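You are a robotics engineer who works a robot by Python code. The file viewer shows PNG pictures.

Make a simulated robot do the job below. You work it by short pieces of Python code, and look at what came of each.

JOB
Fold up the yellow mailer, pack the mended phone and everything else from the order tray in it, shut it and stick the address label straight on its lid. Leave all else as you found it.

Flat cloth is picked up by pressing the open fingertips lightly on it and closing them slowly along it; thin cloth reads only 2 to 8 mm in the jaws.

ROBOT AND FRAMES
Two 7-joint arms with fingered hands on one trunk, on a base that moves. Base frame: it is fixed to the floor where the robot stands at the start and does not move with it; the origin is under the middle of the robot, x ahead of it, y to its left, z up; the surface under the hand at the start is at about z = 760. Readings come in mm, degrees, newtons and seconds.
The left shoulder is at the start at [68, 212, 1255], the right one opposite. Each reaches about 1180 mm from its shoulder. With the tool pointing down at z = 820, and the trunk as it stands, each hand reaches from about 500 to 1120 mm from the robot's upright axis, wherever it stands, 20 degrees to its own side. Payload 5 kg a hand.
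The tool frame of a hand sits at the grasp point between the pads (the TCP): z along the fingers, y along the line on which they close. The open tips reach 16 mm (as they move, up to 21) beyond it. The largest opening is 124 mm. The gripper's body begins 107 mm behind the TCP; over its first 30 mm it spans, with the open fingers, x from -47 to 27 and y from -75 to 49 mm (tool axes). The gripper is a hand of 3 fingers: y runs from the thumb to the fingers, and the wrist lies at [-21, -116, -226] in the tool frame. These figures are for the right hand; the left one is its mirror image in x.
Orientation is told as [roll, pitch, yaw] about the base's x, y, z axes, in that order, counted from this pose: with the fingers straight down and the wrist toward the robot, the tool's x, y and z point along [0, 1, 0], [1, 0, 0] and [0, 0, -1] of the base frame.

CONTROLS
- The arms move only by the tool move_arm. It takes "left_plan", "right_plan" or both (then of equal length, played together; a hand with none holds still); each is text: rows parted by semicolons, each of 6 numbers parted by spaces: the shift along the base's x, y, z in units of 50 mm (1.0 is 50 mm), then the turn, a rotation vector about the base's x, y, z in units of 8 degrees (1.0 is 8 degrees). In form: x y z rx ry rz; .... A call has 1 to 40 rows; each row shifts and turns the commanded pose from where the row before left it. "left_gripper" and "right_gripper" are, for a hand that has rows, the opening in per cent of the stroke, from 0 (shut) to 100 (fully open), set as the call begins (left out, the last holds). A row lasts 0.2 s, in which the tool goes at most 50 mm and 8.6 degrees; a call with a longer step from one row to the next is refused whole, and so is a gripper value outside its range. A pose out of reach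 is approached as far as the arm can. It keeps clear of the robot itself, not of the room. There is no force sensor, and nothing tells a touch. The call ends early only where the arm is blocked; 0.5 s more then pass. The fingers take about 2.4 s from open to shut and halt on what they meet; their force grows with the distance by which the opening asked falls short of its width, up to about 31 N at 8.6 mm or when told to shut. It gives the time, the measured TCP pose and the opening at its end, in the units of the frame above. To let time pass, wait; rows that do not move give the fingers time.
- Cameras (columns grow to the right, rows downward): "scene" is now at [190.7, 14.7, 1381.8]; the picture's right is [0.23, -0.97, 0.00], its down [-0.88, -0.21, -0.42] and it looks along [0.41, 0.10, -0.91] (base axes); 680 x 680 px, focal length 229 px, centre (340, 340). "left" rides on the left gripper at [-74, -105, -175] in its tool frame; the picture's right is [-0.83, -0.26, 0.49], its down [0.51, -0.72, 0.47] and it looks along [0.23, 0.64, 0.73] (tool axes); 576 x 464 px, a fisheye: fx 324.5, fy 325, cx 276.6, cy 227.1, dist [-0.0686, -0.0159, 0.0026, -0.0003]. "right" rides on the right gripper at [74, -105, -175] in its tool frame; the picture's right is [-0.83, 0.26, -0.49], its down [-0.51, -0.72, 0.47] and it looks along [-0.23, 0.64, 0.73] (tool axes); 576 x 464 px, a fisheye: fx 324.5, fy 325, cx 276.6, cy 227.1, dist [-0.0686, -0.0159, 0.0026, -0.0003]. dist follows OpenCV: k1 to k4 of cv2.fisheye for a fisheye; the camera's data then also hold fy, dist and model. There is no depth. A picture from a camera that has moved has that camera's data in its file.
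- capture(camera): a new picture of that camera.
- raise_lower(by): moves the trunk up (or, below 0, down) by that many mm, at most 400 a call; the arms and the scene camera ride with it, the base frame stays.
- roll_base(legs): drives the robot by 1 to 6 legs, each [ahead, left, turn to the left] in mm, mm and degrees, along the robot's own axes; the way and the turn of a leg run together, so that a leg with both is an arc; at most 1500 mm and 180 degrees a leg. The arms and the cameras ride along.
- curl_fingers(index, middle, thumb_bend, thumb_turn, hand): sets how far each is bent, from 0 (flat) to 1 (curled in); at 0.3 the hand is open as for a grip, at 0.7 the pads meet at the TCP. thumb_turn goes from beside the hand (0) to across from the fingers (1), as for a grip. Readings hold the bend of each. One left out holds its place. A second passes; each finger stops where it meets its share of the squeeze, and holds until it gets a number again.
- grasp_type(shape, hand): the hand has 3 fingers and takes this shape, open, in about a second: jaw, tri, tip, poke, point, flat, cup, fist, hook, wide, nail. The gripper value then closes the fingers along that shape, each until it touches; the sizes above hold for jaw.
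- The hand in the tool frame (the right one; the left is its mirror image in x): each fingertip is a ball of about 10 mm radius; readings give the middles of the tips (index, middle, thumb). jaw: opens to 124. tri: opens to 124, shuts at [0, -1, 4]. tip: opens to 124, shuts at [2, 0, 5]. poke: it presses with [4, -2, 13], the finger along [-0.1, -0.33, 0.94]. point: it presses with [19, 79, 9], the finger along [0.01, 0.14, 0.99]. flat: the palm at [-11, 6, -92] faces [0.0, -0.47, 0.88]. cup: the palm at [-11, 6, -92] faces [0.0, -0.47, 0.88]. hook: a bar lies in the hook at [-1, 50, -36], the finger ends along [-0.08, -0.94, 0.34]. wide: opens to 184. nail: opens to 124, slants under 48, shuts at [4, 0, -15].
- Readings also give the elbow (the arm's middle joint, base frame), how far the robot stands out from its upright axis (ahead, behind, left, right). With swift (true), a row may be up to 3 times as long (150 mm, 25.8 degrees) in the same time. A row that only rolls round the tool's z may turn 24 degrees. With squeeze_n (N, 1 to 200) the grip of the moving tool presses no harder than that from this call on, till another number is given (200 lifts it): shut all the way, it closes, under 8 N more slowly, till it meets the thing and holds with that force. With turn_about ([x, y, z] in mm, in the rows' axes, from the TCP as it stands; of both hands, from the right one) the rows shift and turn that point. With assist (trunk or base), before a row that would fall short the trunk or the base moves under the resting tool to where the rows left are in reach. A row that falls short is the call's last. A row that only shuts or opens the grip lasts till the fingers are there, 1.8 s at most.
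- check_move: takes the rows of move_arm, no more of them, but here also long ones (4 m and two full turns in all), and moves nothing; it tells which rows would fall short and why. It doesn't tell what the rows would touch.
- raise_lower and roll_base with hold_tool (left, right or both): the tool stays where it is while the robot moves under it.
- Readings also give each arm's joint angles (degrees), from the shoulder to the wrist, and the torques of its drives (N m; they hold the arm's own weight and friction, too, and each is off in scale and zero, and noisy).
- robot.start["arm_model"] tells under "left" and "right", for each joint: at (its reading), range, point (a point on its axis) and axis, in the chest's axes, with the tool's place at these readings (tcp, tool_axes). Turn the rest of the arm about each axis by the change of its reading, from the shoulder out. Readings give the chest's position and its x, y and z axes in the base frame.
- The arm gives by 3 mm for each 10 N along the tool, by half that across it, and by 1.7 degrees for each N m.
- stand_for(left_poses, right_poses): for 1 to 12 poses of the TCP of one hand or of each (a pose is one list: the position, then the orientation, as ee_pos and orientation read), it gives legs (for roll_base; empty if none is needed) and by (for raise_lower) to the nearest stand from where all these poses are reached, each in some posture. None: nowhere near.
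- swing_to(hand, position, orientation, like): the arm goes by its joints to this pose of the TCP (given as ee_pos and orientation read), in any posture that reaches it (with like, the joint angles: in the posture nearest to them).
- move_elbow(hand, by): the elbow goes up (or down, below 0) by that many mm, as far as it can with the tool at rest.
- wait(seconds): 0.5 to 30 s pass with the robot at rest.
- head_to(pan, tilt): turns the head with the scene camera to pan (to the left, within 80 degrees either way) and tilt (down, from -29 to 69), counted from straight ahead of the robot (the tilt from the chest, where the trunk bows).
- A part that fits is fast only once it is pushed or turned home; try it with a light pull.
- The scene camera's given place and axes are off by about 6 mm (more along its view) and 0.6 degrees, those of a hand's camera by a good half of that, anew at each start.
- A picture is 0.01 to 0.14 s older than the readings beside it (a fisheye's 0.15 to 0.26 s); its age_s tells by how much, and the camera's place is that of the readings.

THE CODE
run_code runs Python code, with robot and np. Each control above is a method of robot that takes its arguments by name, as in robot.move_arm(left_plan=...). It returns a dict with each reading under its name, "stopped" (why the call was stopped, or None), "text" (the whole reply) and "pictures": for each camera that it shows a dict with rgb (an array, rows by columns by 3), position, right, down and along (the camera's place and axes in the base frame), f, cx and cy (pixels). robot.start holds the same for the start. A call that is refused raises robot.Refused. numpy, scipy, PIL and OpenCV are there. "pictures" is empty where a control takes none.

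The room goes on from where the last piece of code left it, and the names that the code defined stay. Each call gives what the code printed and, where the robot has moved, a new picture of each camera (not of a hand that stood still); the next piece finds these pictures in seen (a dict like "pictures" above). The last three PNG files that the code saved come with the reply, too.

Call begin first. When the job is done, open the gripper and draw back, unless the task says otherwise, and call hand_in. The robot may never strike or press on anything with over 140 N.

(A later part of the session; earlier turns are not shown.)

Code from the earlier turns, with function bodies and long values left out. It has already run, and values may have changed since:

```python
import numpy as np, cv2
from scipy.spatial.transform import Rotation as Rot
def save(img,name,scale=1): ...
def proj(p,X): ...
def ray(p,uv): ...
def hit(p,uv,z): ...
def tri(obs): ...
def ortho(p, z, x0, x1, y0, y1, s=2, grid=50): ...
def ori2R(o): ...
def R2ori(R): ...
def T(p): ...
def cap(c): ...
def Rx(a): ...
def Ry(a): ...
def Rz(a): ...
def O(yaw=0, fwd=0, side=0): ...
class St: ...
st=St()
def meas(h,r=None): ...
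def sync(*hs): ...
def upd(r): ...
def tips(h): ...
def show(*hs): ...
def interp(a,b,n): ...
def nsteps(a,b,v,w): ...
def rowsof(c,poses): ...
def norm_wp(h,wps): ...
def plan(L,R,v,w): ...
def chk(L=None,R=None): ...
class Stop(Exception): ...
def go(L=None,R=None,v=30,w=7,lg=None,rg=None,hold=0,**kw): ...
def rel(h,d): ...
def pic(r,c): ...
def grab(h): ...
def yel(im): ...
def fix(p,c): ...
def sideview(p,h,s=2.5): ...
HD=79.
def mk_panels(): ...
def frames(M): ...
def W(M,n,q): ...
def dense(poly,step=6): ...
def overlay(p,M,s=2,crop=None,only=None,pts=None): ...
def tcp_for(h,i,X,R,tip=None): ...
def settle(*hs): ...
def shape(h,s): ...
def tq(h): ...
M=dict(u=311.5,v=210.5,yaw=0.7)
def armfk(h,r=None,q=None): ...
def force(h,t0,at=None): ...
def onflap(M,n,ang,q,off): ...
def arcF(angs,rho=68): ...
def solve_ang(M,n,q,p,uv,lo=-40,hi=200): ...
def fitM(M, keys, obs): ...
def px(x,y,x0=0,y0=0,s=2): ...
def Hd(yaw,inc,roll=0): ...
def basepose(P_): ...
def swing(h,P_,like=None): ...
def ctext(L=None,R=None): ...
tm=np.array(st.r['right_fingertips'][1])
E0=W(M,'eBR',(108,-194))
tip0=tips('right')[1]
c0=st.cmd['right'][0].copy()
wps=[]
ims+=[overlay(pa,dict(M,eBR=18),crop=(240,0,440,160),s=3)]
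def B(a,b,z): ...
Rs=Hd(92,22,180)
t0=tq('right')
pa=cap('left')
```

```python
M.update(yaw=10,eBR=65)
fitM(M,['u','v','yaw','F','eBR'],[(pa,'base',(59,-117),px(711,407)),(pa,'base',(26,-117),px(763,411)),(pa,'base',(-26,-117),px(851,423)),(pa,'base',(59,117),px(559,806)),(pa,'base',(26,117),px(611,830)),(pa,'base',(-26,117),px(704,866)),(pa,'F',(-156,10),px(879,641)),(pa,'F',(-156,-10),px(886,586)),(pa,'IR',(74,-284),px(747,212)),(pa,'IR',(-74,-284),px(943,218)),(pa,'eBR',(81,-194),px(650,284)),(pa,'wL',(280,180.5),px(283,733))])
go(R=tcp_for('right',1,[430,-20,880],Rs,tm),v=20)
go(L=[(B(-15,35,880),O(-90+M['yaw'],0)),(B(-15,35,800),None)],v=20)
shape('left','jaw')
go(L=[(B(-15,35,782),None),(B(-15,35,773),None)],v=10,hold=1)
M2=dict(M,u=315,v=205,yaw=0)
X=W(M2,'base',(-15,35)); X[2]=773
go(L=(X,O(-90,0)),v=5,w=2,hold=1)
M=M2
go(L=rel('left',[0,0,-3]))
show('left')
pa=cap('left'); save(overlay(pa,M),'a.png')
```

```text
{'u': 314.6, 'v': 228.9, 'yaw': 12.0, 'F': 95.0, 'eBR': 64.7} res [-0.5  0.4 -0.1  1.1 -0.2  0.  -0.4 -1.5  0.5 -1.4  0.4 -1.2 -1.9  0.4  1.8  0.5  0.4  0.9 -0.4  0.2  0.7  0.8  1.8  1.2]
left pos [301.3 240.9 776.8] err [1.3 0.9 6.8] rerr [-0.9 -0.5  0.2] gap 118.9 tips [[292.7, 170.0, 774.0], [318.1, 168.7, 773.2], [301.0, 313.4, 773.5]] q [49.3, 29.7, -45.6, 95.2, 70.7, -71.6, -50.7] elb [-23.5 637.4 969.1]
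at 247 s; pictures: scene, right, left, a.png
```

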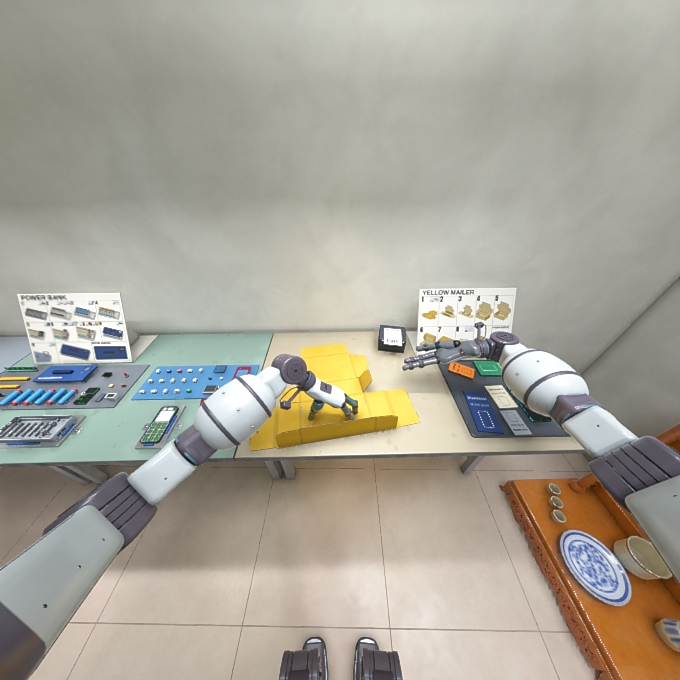

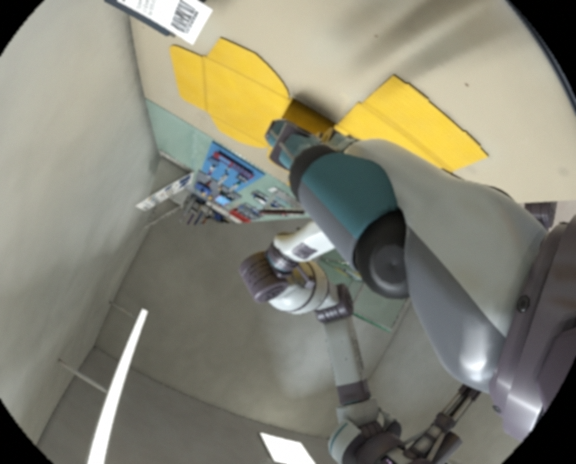

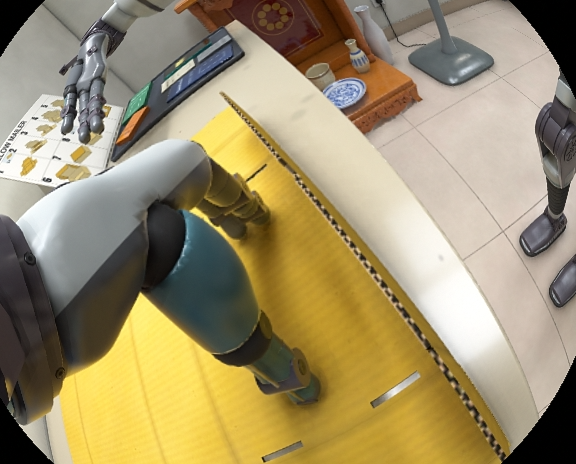

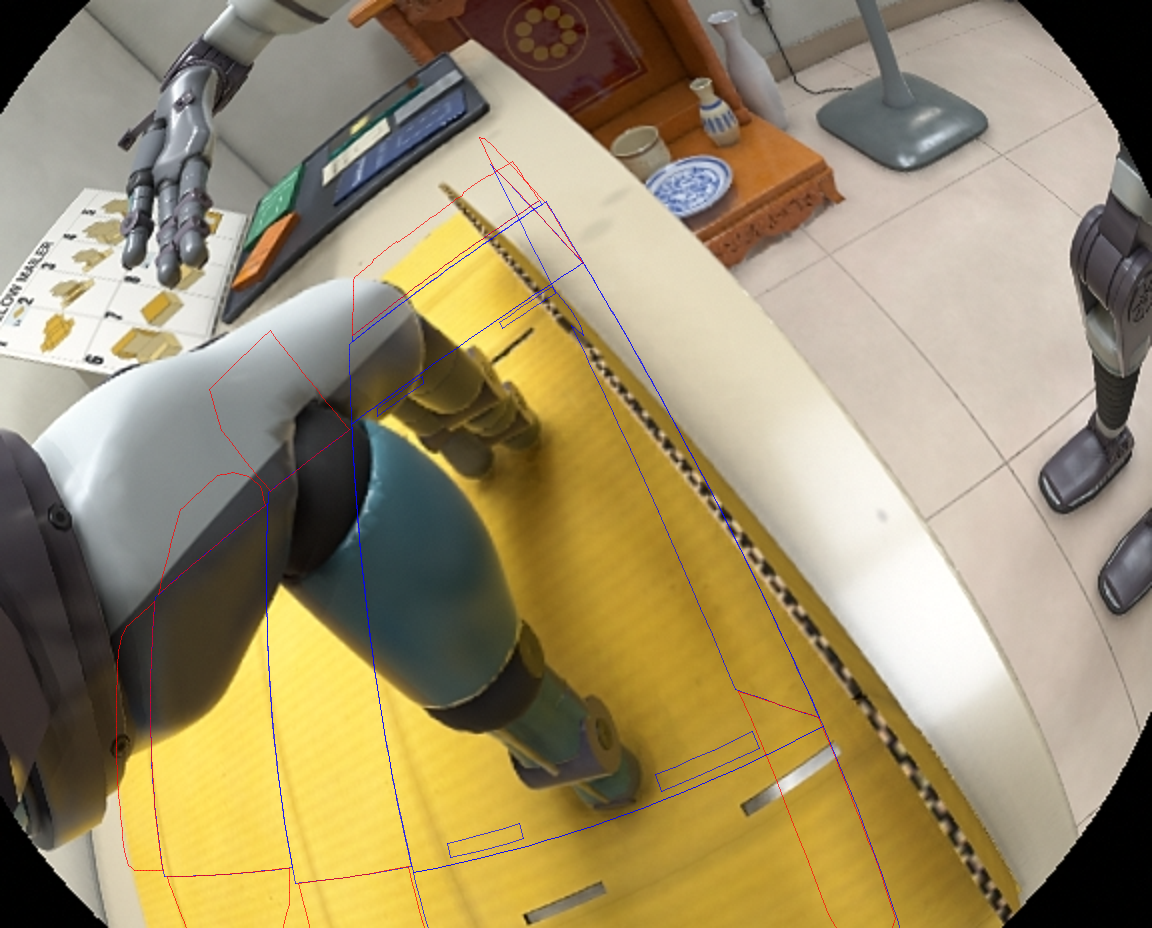

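```python
M.update(u=314.6,v=228.9,yaw=12)
go(L=rel('left',[0,0,40]),v=15)
go(L=(B(0,0,810),O(-90+M['yaw'],0)),v=15)
shape('left','wide'); print(st.r['left_fingertips'])
settle('left')
dz=tips('left')[:,2]-meas('left')[0][2]; print(dz)
zc=773-dz.mean()
go(L=(B(0,0,zc+5),None),v=10,hold=1); t0=tq('left')
go(L=(B(0,0,zc-7),None),v=4,hold=1); print(force('left',t0),tips('left'))
M2=dict(M,u=315,v=205,yaw=0)
X=W(M2,'base',(0,0)); X[2]=zc-7
go(L=(X,O(-90,0)),v=4,w=2,hold=1); print(force('left',t0))
M=M2
pa=cap('left'); save(overlay(pa,M),'a.png')
```

```text
[[-8.8, 99.8, -18.1], [16.4, 99.5, -17.4], [-0.5, -102.3, -17.2]]
[18.8 18.3 20.5]
[-3.4  2.3 16.8] [[325.7 128.9 772.8]
 [349.2 131.3 772.7]
 [293.3 330.9 772. ]]
[ 0.4  3.9 14.4]
at 255 s; pictures: scene, left, a.png
```

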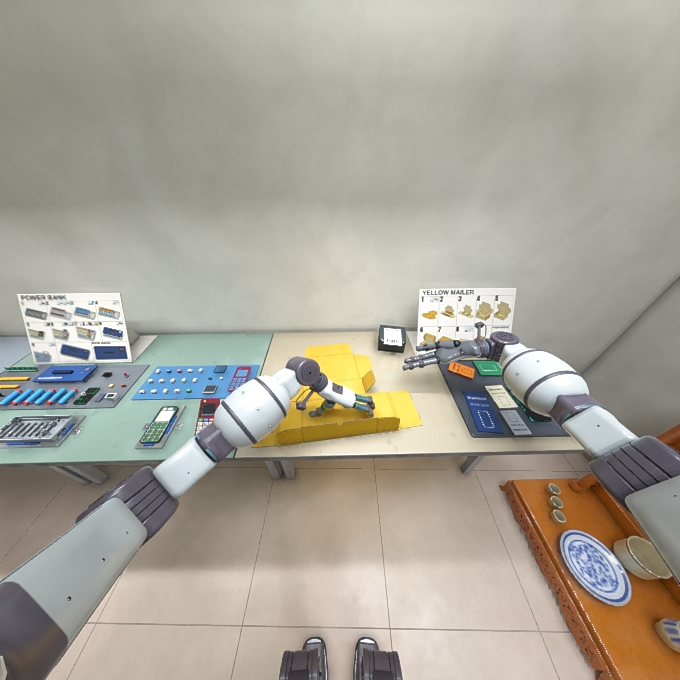

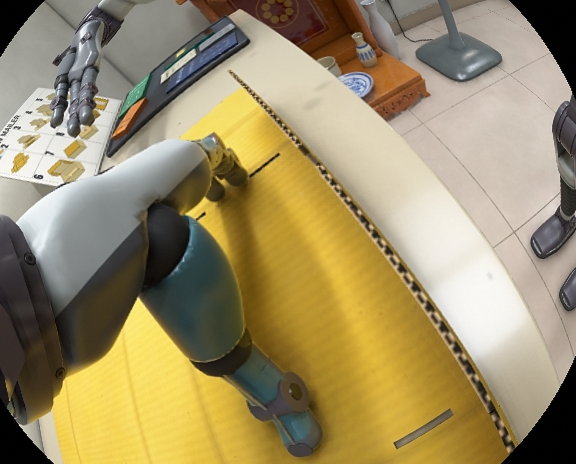

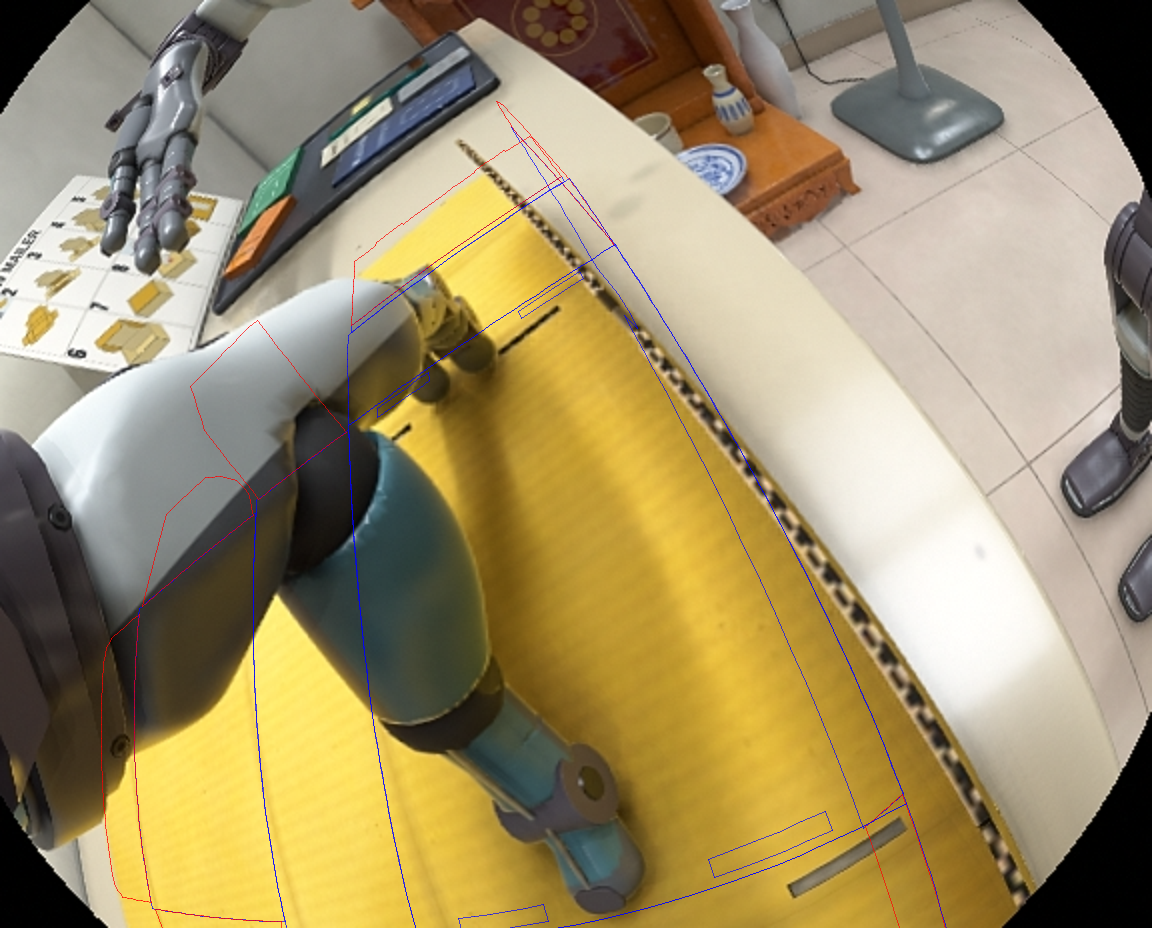

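```python
M.update(yaw=9,v=220)
fitM(M,['u','v','yaw'],[(pa,'base',(-59,-117),px(557,308)),(pa,'base',(-26,-117),px(501,353)),(pa,'base',(26,-117),px(410,427)),(pa,'base',(-59,117),px(903,823)),(pa,'base',(-26,117),px(791,891))])
go(L=rel('left',[0,0,125]),v=20)
shape('left','jaw')
go(R=[tcp_for('right',1,[400,-40,930],Hd(70,20,135),tm),tcp_for('right',1,[400,-40,930],Hd(70,25,60),tm),([400,-40,930],O(70,15))],v=25)
shape('right','jaw')
go(L=(W(M,'F',(-140,55))+[0,0,70],O(M['yaw'],0)),v=20,lg=45)
settle(); show()
save(overlay(cap('left'),M),'a.png')
```

```text
{'u': 313.1, 'v': 224.6, 'yaw': 7.9} res [ 1.7  0.3 -0.4  1.3  0.4  0.5 -0.2 -0.7 -0.5 -0.4]
left pos [232.6 269.2 893.4] err [0. 0. 0.] rerr [0. 0. 0.] gap 56.0 tips [[270.9, 267.1, 888.4], [268.2, 289.8, 889.3], [194.6, 263.5, 889.1]] q [33.4, 21.0, -38.2, 129.5, -1.7, -103.2, 49.1] elb [-119.   573.3  892. ]
right pos [401.3 -40.1 930.9] err [0. 0. 0.] rerr [0. 0. 0.] gap 116.1 tips [[416.4, 28.7, 944.9], [440.0, 21.2, 944.5], [376.8, -104.4, 910.8]] q [49.9, 45.5, -26.9, 91.6, 92.9, -68.4, -53.2] elb [ -58.1 -327.2 1043.2]
at 269 s; pictures: scene, right, left, a.png
```

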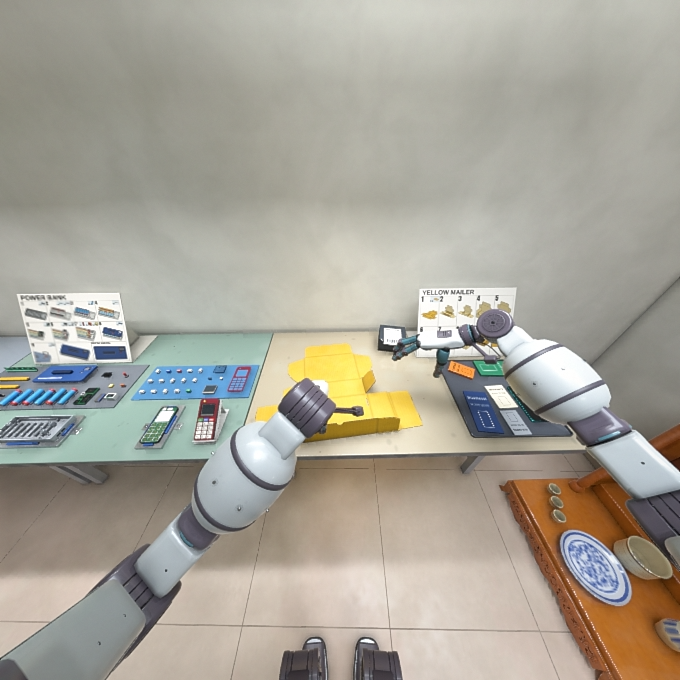

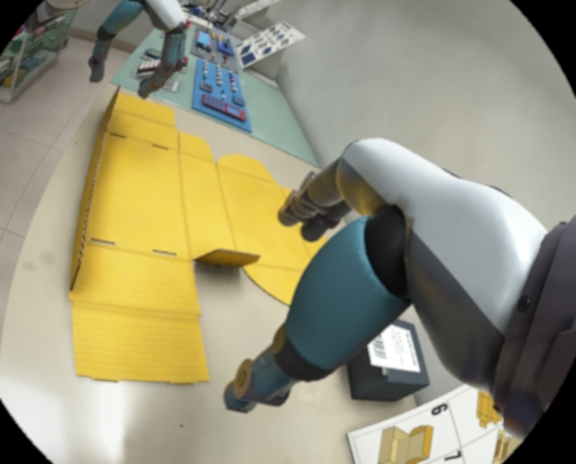

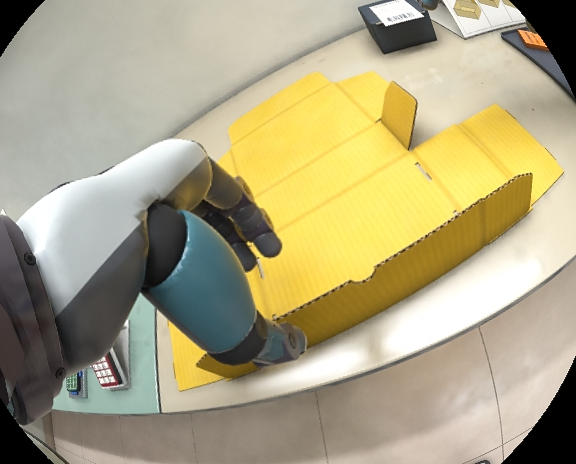

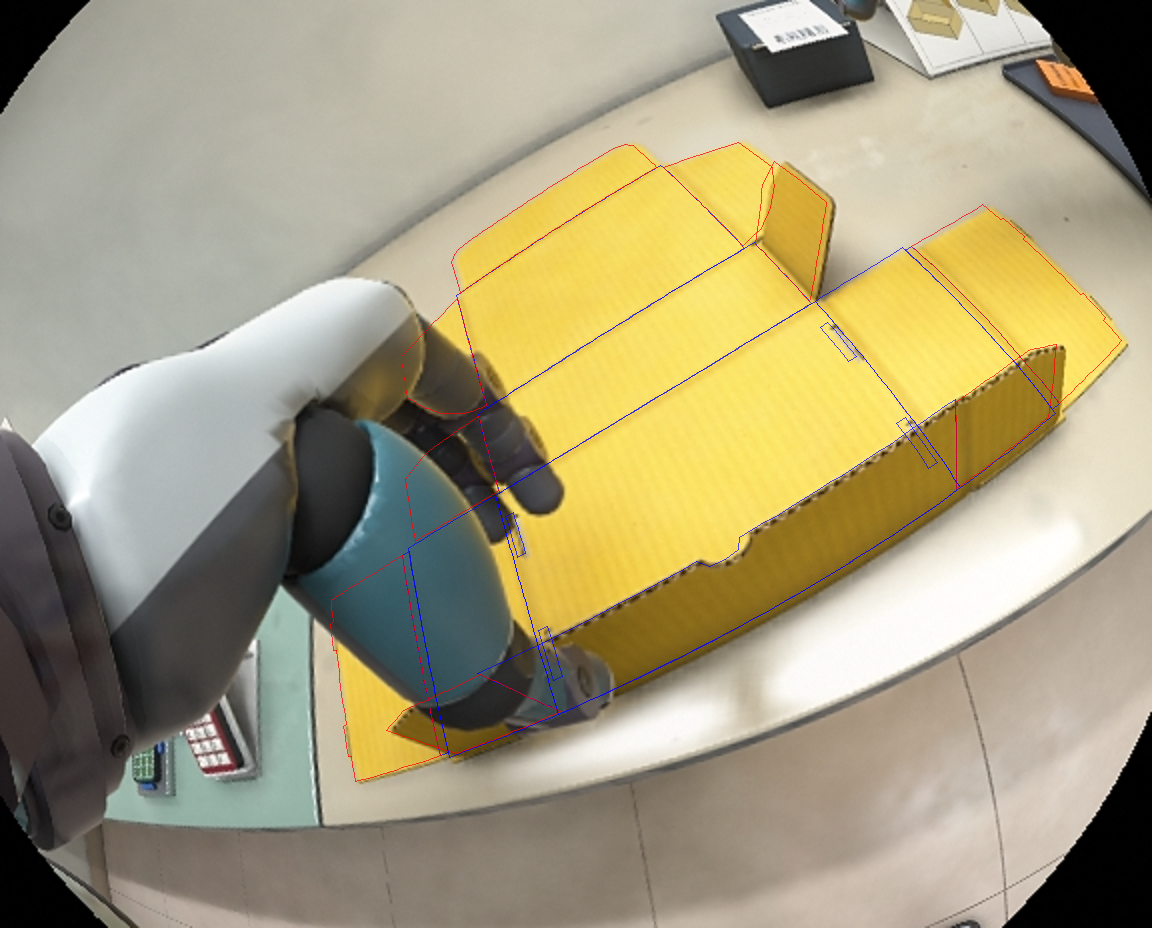

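```python
Xg=W(M,'F',(-130,55)); 
go(L=(Xg+[0,0,4],None),v=15)
go(L=rel('left',[0,0,0]),lg=0,hold=3); show('left')
M2=dict(M,u=315,v=195,yaw=0)
go(L=(W(M2,'F',(-130,55))+[0,0,4],O(0,0)),v=4,w=1.2,hold=2)
M=M2
pr=cap('right'); save(overlay(pr,M),'a.png')
```

```text
left pos [231.7 270.3 816.9] err [0.  1.5 0.1] rerr [0. 0. 0.] gap 0.1 tips [[240.8, 265.4, 812.3], [238.5, 286.1, 813.5], [223.0, 270.1, 812.9]] q [28.6, 22.7, -40.0, 123.9, -4.7, -93.2, 51.6] elb [-158.5  588.1  885.1]
at 278 s; pictures: scene, left, a.png
```

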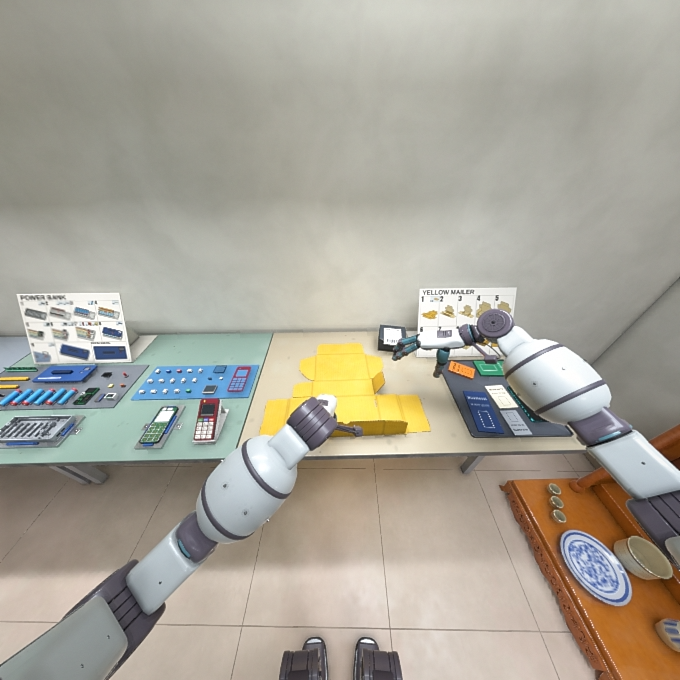

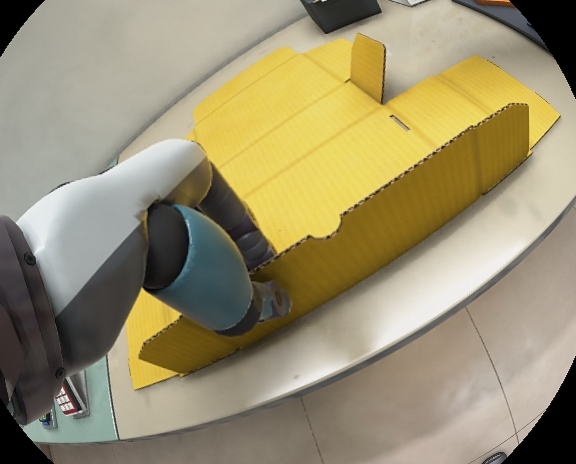

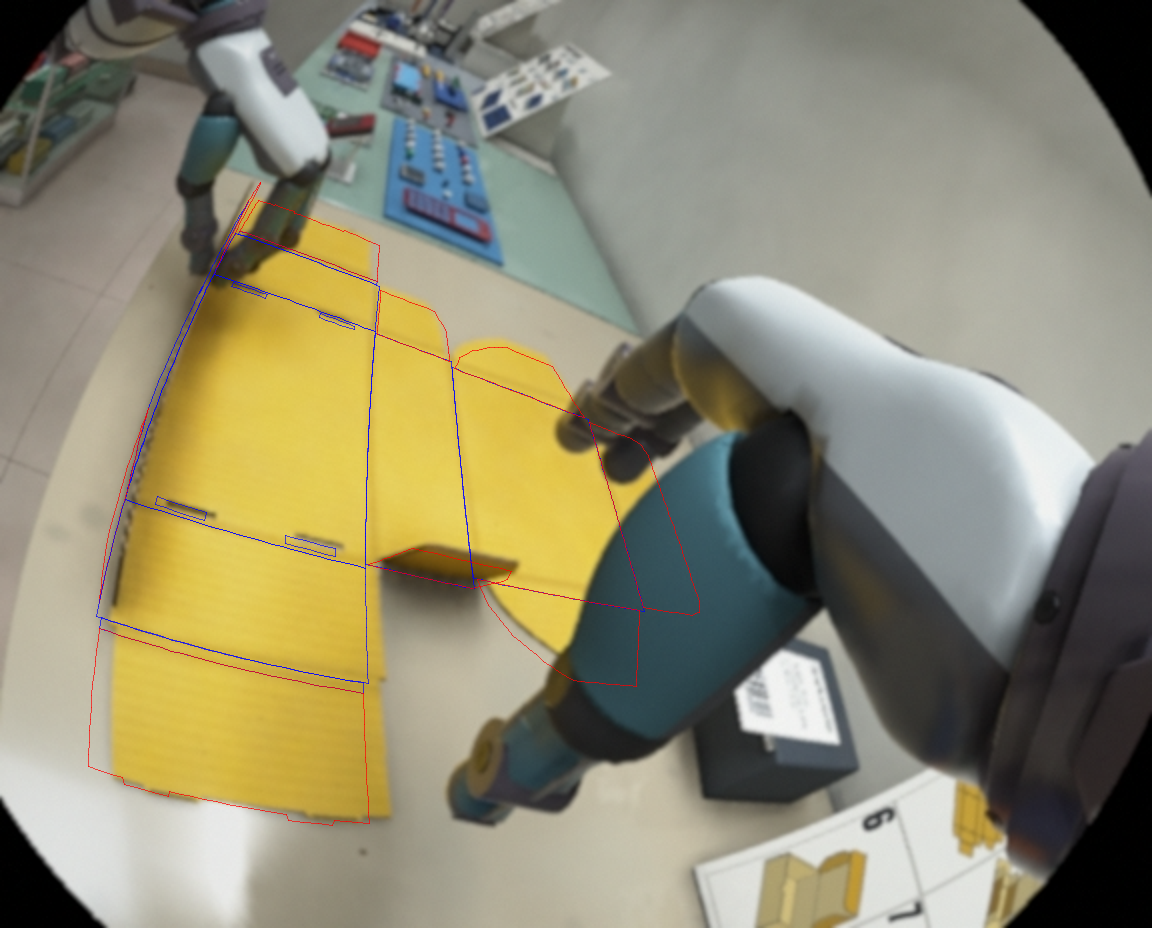

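```python
fitM(M,['u','v','yaw','eBR'],[(pr,'base',(-59,-117),px(165,502)),(pr,'base',(-26,-117),px(215,516)),(pr,'base',(26,-117),px(294,535)),(pr,'base',(59,-117),px(343,547)),(pr,'base',(26,117),px(318,313)),(pr,'base',(59,117),px(351,325)),(pr,'IR',(74,-284),px(391,817)),(pr,'IR',(-74,-284),px(112,772)),(pr,'eBR',(81,-194),px(432,544))])
go(L=rel('left',[0,0,0]),lg=40,hold=3)
go(L=rel('left',[0,0,70]),v=20)
go(L=(B(-18,35,880),O(-90+M['yaw'],0)),v=20,lg=100)
go(L=[(B(-18,35,790),None),(B(-18,35,780),None),(B(-18,35,769),None)],v=12,hold=1)
shape('right','tip')
Re=O(90+M['yaw'],20)
Xe=W(M,'eBR',(120,-172)); print(Xe)
go(R=(Xe+[0,-22,60],Re),v=20,rg=45,hold=3); settle('right')
show()
pr=cap('right'); save(overlay(pr,M,pts=[Xe]),'a.png')
```

```text
{'u': 316.9, 'v': 198.0, 'yaw': 2.1, 'eBR': 64.1} res [ 0.5  0.3  0.4  0.2  0.7  0.7  1.1  0.5  0.1 -0.4  0.6 -0.7  0.2 -1.  -0.4  0.7 -2.9 -0.3]
[442.   59.8 808.8]
left pos [296.9 233.2 777.1] err [-0.7  0.9  8.1] rerr [-1.4 -0.4 -0.2] gap 113.6 tips [[291.3, 162.8, 774.8], [315.9, 160.7, 773.2], [293.8, 301.2, 773.3]] q [49.6, 30.1, -47.1, 96.1, 70.0, -69.7, -47.9] elb [-22.4 642.8 976.1]
right pos [439.7  37.4 868.7] err [0. 0. 0.] rerr [0. 0. 0.] gap 53.6 tips [[438.7, 74.1, 877.1], [453.4, 14.9, 920.9], [440.5, 2.7, 852.2]] q [60.0, 30.7, -32.8, 67.4, 99.2, -83.3, -79.7] elb [  35.4 -226.1 1030.8]
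at 294 s; pictures: scene, right, left, a.png
```

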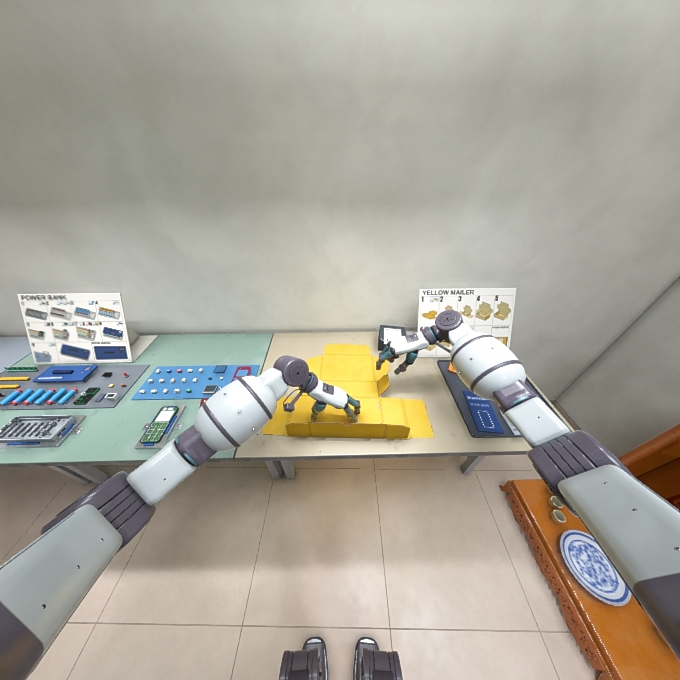

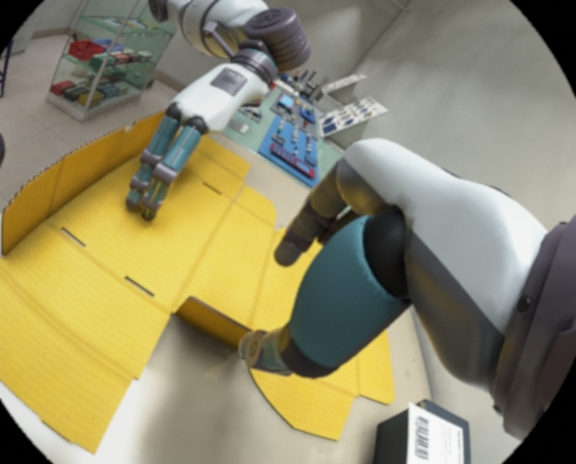

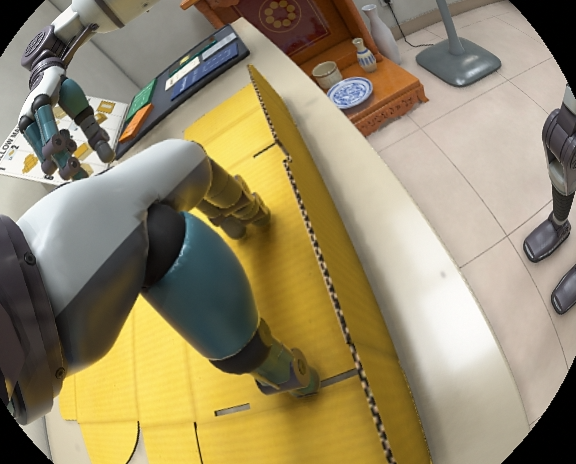

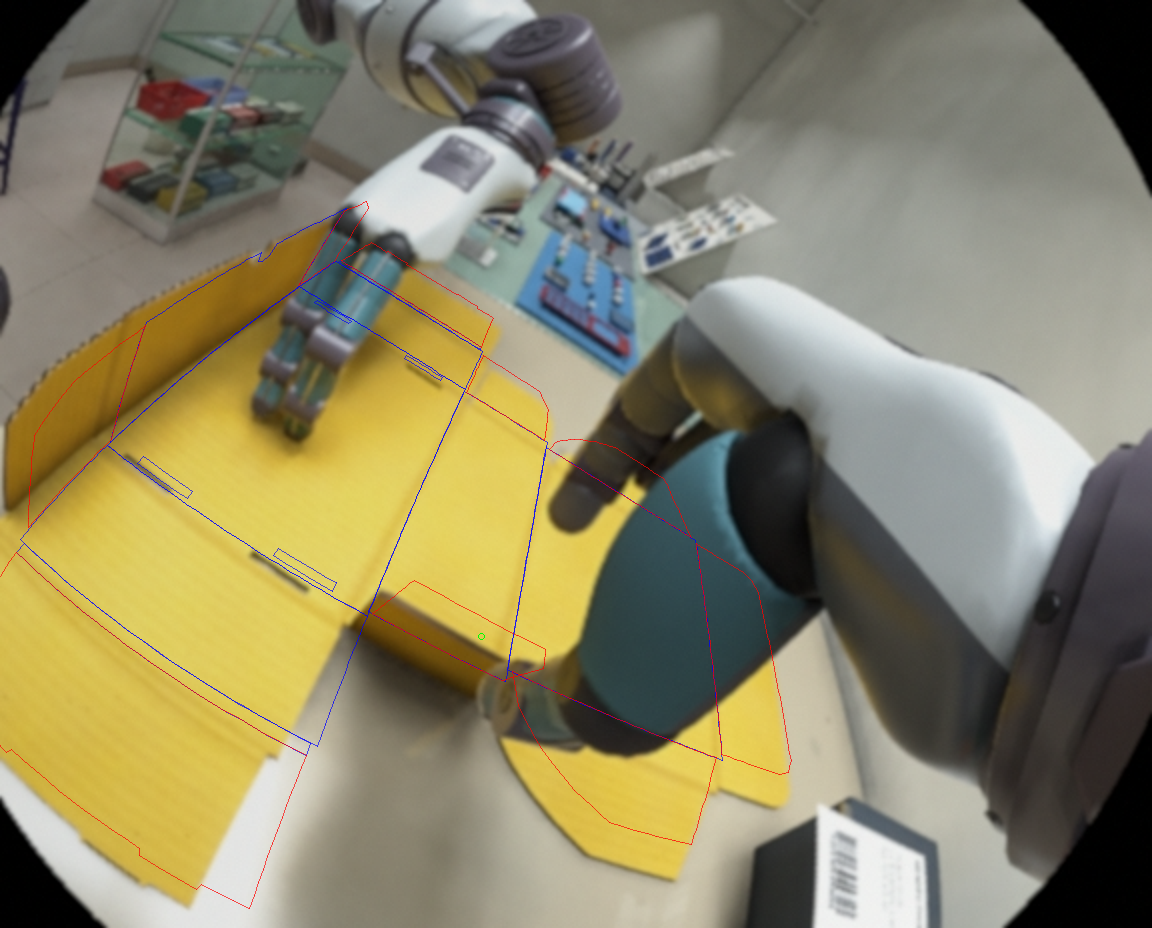

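```python
pl=cap('left')
fitM(M,['u','v','yaw','eBR','F'],[(pr,'base',(-59,-117),px(123,456)),(pr,'base',(-26,-117),px(171,490)),(pr,'base',(26,-117),px(252,553)),(pr,'base',(59,-117),px(307,590)),(pr,'base',(26,117),px(407,364)),(pr,'base',(59,117),px(441,386)),(pr,'IR',(74,-284),px(190,907)),(pr,'eBR',(81,-194),px(378,594)),(pl,'base',(59,117),(215,414)),(pl,'base',(26,117),(249,406)),(pl,'F',(-156,10),(286,160))])
Re=O(90+M['yaw'],20)
q=(120,-174)
Xe=W(M,'eBR',q); print(Xe)
go(R=[(Xe+[0,-15,45],Re),(Xe-Re@[2,0,5],Re)],v=12)
go(R=rel('right',[0,0,0]),rg=0,hold=3,squeeze_n=15)
show('right'); t0=tq('right')
def earpose(th):
    M2=dict(M,B=th); X=W(M2,'eBR',q); R=Rot.from_rotvec(W(M,'base',(0,-1))-W(M,'base',(0,0))).as_rotvec()
    Rr_=Rot.from_rotvec(R*np.radians(0.0*th)).as_matrix()@Re
    return (X-Rr_@[2,0,5],Rr_)
for ths in([7,15],[22,30],[37,45]):
    go(R=[earpose(t) for t in ths],v=5,hold=1); print(ths[-1],force('right',t0),meas('right')[0]-st.cmd['right'][0],st.r['right_finger_gap'])
pr=cap('right'); save(overlay(pr,dict(M,B=45)),'a.png')
```

```text
{'u': 313.5, 'v': 190.6, 'yaw': -1.1, 'eBR': 61.9, 'F': 92.7} res [ 0.  -1.2 -1.   0.5 -0.2 -0.4  1.   0.4 -0.7 -0.4  0.3  0.5  1.6 -0.5 -2.2 -1.2 -1.4  0.9 -0.4  1.  -1.6 -2.4]
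[430.7  42.9 809.6]
right pos [432.9  41.5 812.5] err [ 0.3  0.4 -1.8] rerr [ 0.1 -0.2  0.3] gap 0.2 tips [[429.3, 46.9, 809.3], [445.6, 14.9, 872.5], [433.0, 29.2, 804.6]] q [56.5, 30.3, -33.2, 66.5, 98.4, -78.2, -82.1] elb [  17.5 -222.8 1008.9]
15 [ 3.5  0.5 -2.2] [ 3.1  0.1 -1.7] 0.2
30 [ 5.9  0.9 -0.1] [ 3.2 -1.4 -0.8] 0.2
45 [ 6.8 -0.3  3. ] [ 4.1 -1.8  0.1] 0.2
at 306 s; pictures: scene, right, a.png
```

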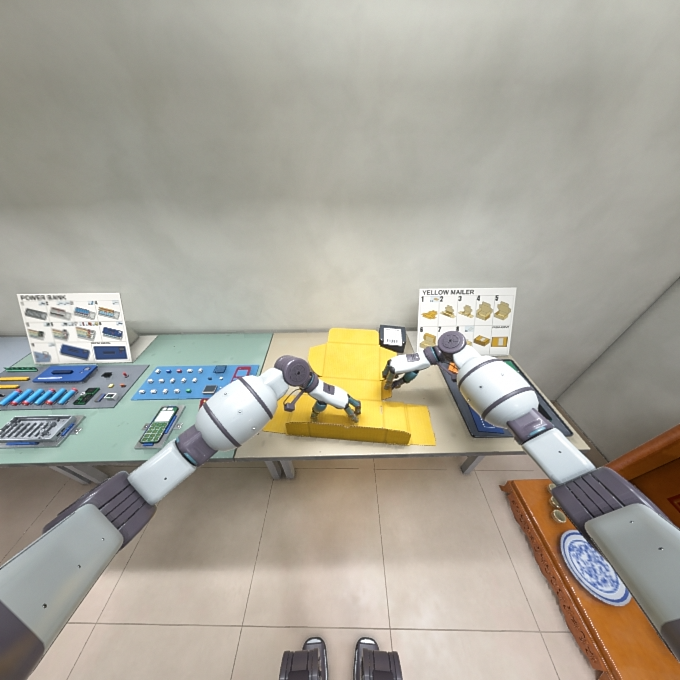

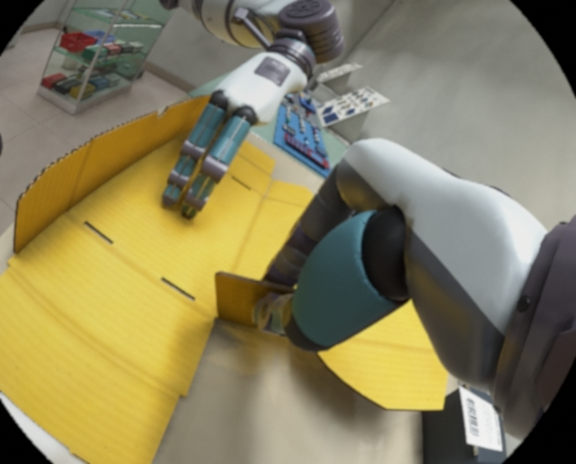

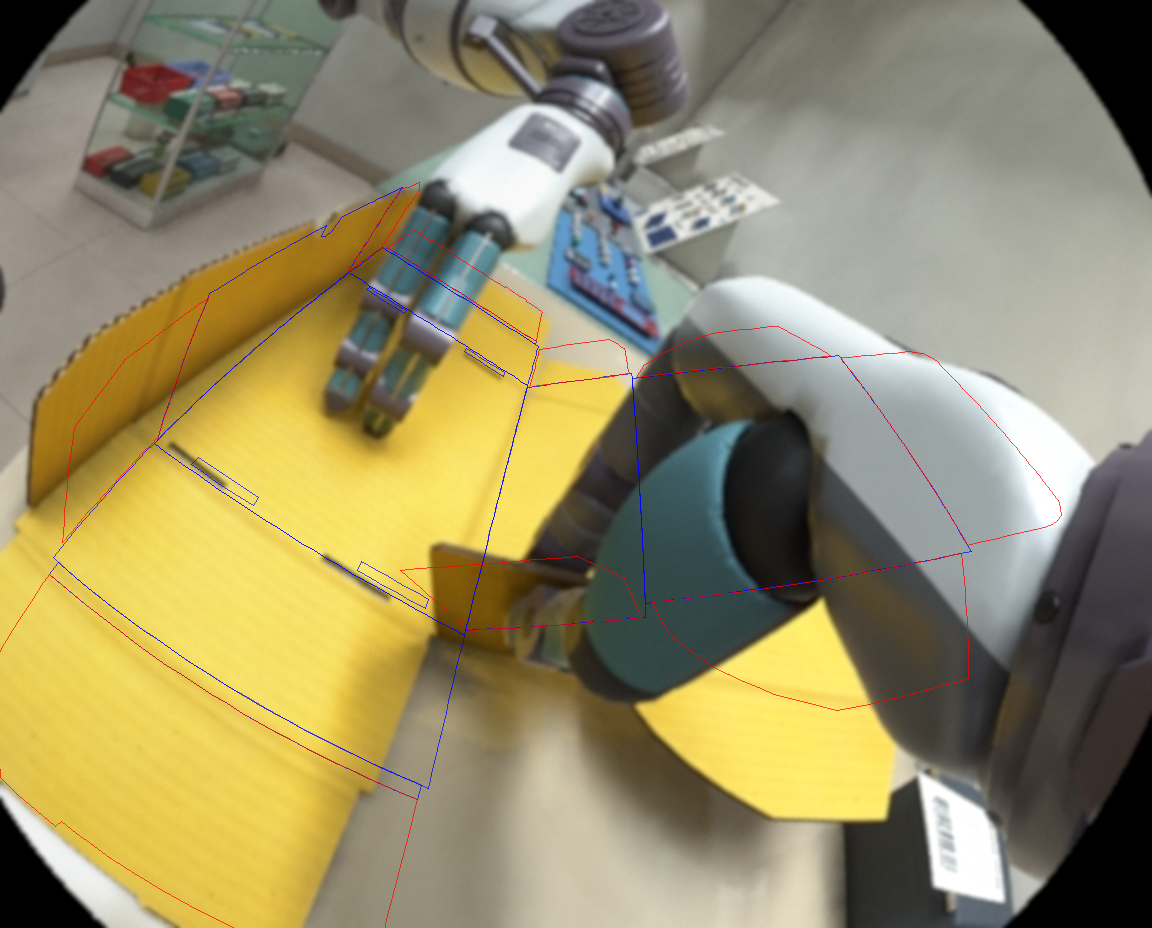

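```python
pl=cap('left'); M['B']=25
fitM(M,['u','v','yaw','eBR','B'],[(pr,'base',(-59,-117),px(171,445)),(pr,'base',(-26,-117),px(224,485)),(pr,'base',(26,-117),px(324,557)),(pr,'base',(59,-117),px(388,599)),(pr,'base',(26,117),px(466,359)),(pr,'base',(59,117),px(502,380)),(pr,'SR',(79,-201),px(372,791)),(pr,'eBR',(81,-194),px(434,546)),(pr,'wR',(280,-180.5),px(886,819)),(pr,'wR',(224,-180.5),px(772,816))])
go(L=rel('left',[0,0,-4]),v=3)
def about(P0,pt,ax,ang):
    Q=Rot.from_rotvec(np.array(ax)/np.linalg.norm(ax)*np.radians(ang)).as_matrix(); return (pt+Q@(P0[0]-pt),Q@P0[1])
ax=W(M,'base',(0,-1))-W(M,'base',(0,0)); pt=W(M,'base',(HD,0))
P0=(meas('right')[0]+[-1,0,0],st.cmd['right'][1])
ctext(R=[about(P0,pt,ax,a) for a in (15,30,45,55)])
for a2 in([5,10,15],[20,25,30],[35,40,45]):
    go(R=[about(P0,pt,ax,a) for a in a2],v=5,w=2.5,hold=1); print(a2[-1],force('right',t0),meas('right')[0]-st.cmd['right'][0],st.r['right_finger_gap'])
show()
pr=cap('right'); save(overlay(pr,dict(M,B=M['B']+45)),'a.png')
```

```text
{'u': 307.2, 'v': 185.4, 'yaw': -5.0, 'eBR': 69.1, 'B': 23.2} res [-0.6 -0.1  0.9  1.8  0.6  1.   2.1  1.7 -0.1 -1.8  1.   0.7 -0.6 -0.8 -1.7 -0.6 -1.7 -0.9 -1.   0. ]
every row is in reach
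15 [ 6.3  3.4 -0.7] [2.2 0.2 1.1] 0.2
30 [6.4 6.5 0.1] [ 1.9 -1.1  1.2] 0.2
45 [6.  5.8 3.4] [ 2.  -0.1  3.3] 0.2
left pos [295.6 231.8 777.1] err [-2.1 -0.5 12.1] rerr [-1.4 -0.5 -0.4] gap 110.7 tips [[289.7, 161.4, 774.7], [313.6, 160.2, 774.2], [292.5, 299.7, 774.1]] q [49.7, 30.0, -47.1, 96.0, 70.1, -69.7, -48.1] elb [-21.2 641.2 970.5]
right pos [338.1  43.8 824.3] err [ 2.  -0.1  3.3] rerr [-0.3 -0.4  0. ] gap 0.2 tips [[337.1, 49.0, 818.0], [300.0, 21.1, 881.4], [341.7, 32.6, 818.9]] q [26.2, 40.6, -21.7, 104.4, 89.0, -46.6, -106.9] elb [-183.2 -301.2  958.5]
at 315 s; pictures: scene, right, a.png
```

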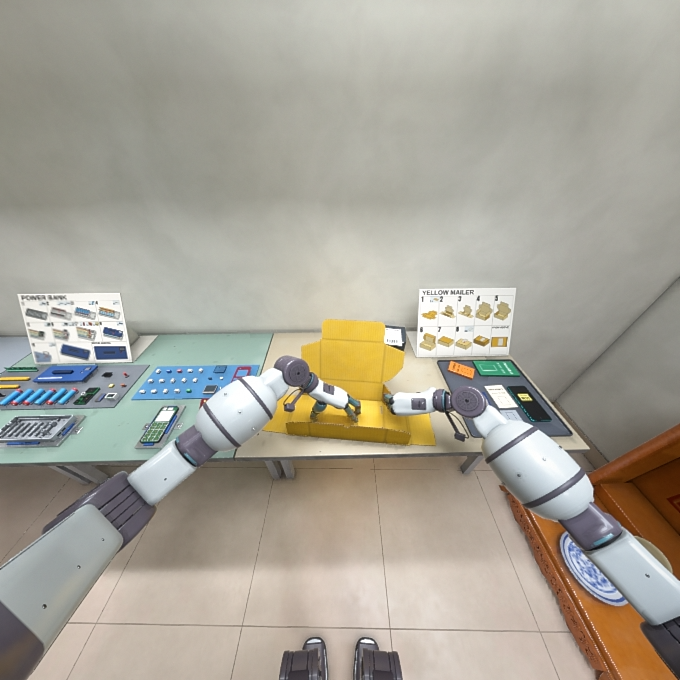

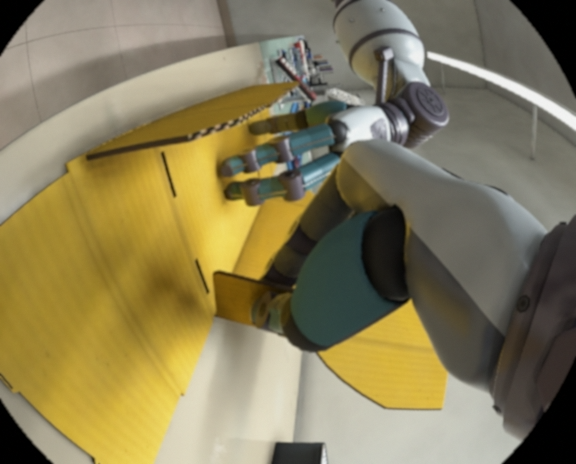

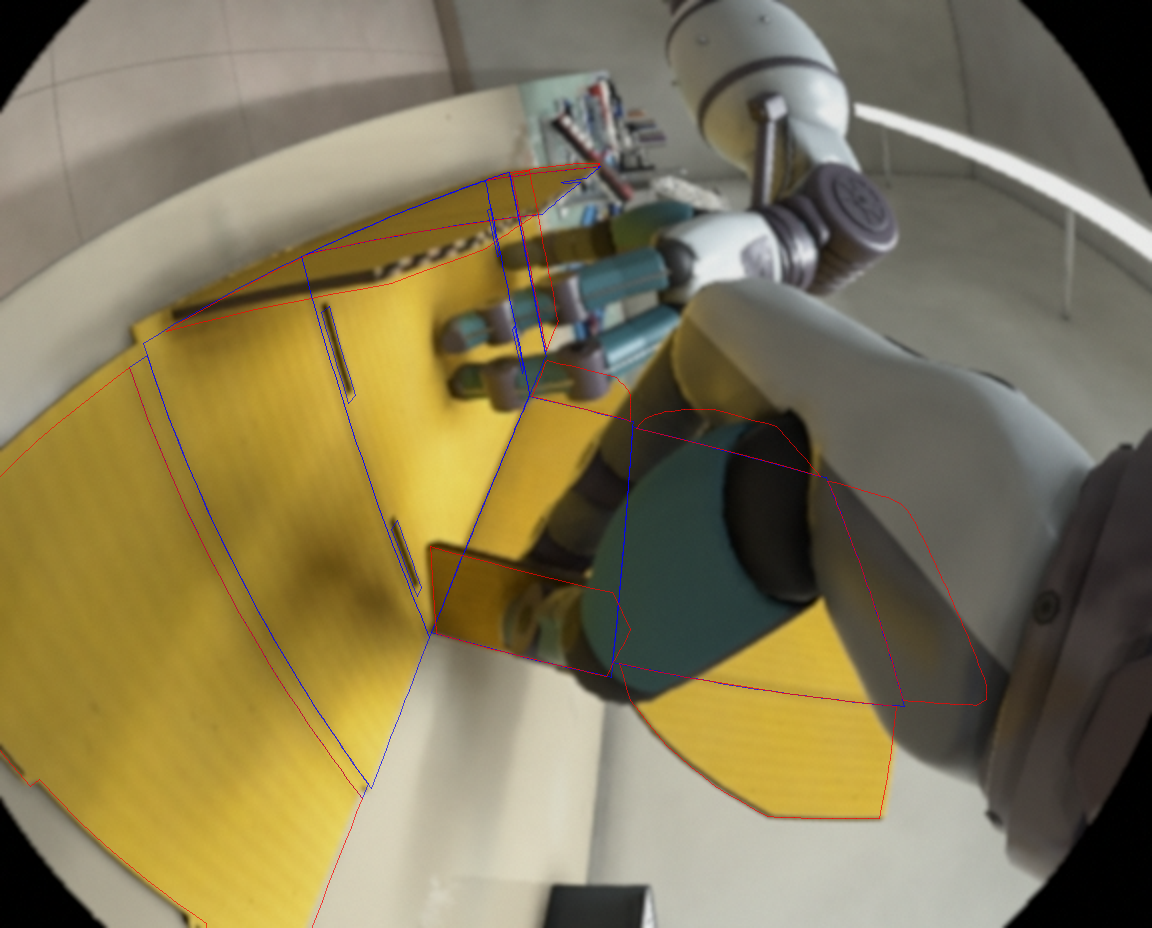

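```python
go(R=[about(P0,pt,ax,a) for a in (50,55,61)],v=5,w=2.5,hold=3); print(cap('right')['position'],force('right',t0))
go(R=[about(P0,pt,ax,a) for a in (55,50,45,40,35,30)],v=5,w=3,hold=1)
go(R=rel('right',[0,0,0]),rg=35,hold=4,squeeze_n=200)
pr=cap('right'); save(overlay(pr,dict(M,B=M['B']+30)),'a.png')
```

```text
[ 163.6 -104.7  818.7] [10.6  8.8  3.8]
at 325 s; pictures: scene, right, a.png
```

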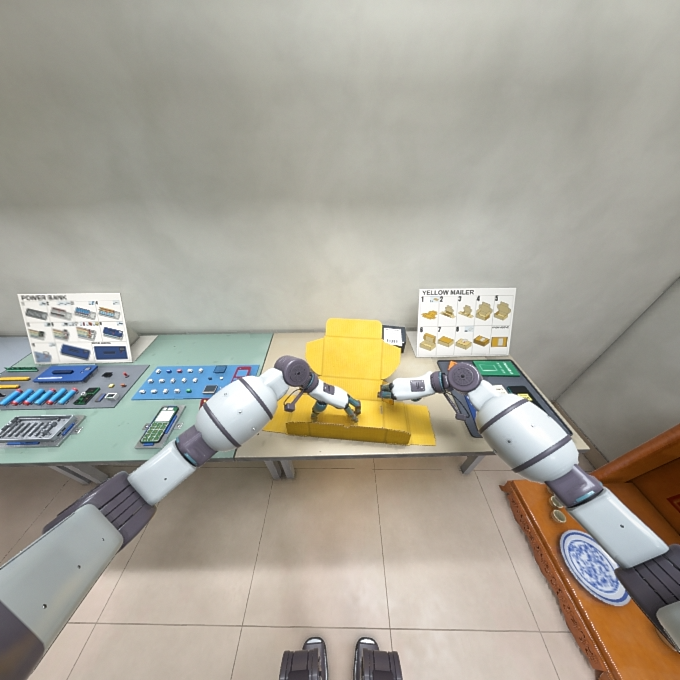

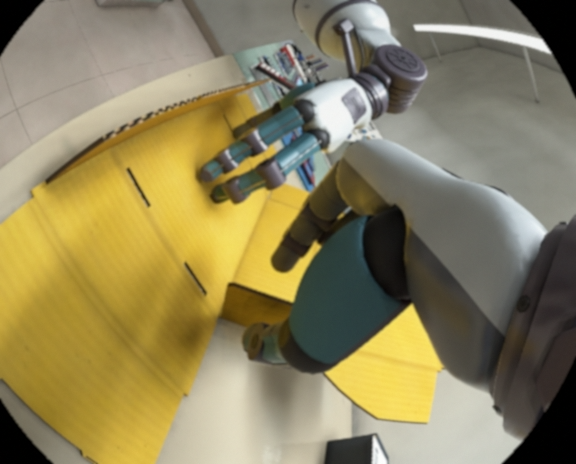

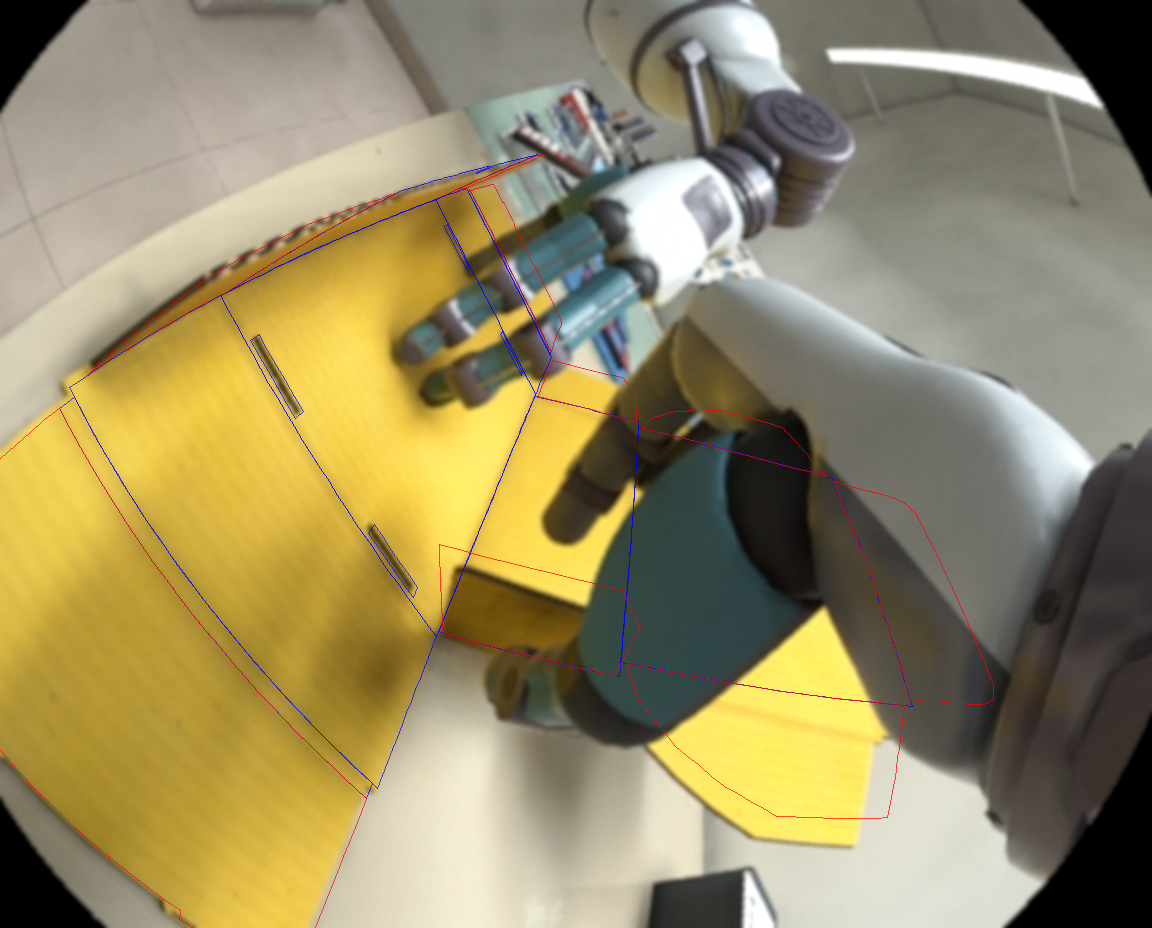

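```python
M['B']=48
fitM(M,['eBR','B'],[(pr,'eBR',(81,-194),px(457,569)),(pr,'wR',(280,-180.5),px(854,846)),(pr,'wR',(224,-180.5),px(757,835))])
Rc=st.cmd['right'][1]
go(R=(st.cmd['right'][0]-Rc[:,2]*70,Rc),v=15)
Rp=O(60,10)
X0=onflap(M,'eBR',M['eBR'],(125,-178),24); print(X0)
go(R=(X0+[0,0,75],Rp),v=15)
shape('right','poke'); upd(robot.wait(seconds=0.5)); settle('right'); ti=np.array(st.r['right_fingertips'][0]); print(st.r['right_fingertips'])
go(R=tcp_for('right',0,X0,Rp,ti),v=12)
pr=cap('right'); save(overlay(pr,M),'a.png')
```

```text
{'eBR': 64.4, 'B': 46.3} res [ 0.5  0.2  0.6 -1.2 -1.5  0.1]
[361.7  56.7 838.6]
[[2.2, 16.6, 8.1], [-13.8, -3.2, -56.7], [50.3, 45.0, -37.4]]
at 336 s; pictures: scene, right, a.png
```

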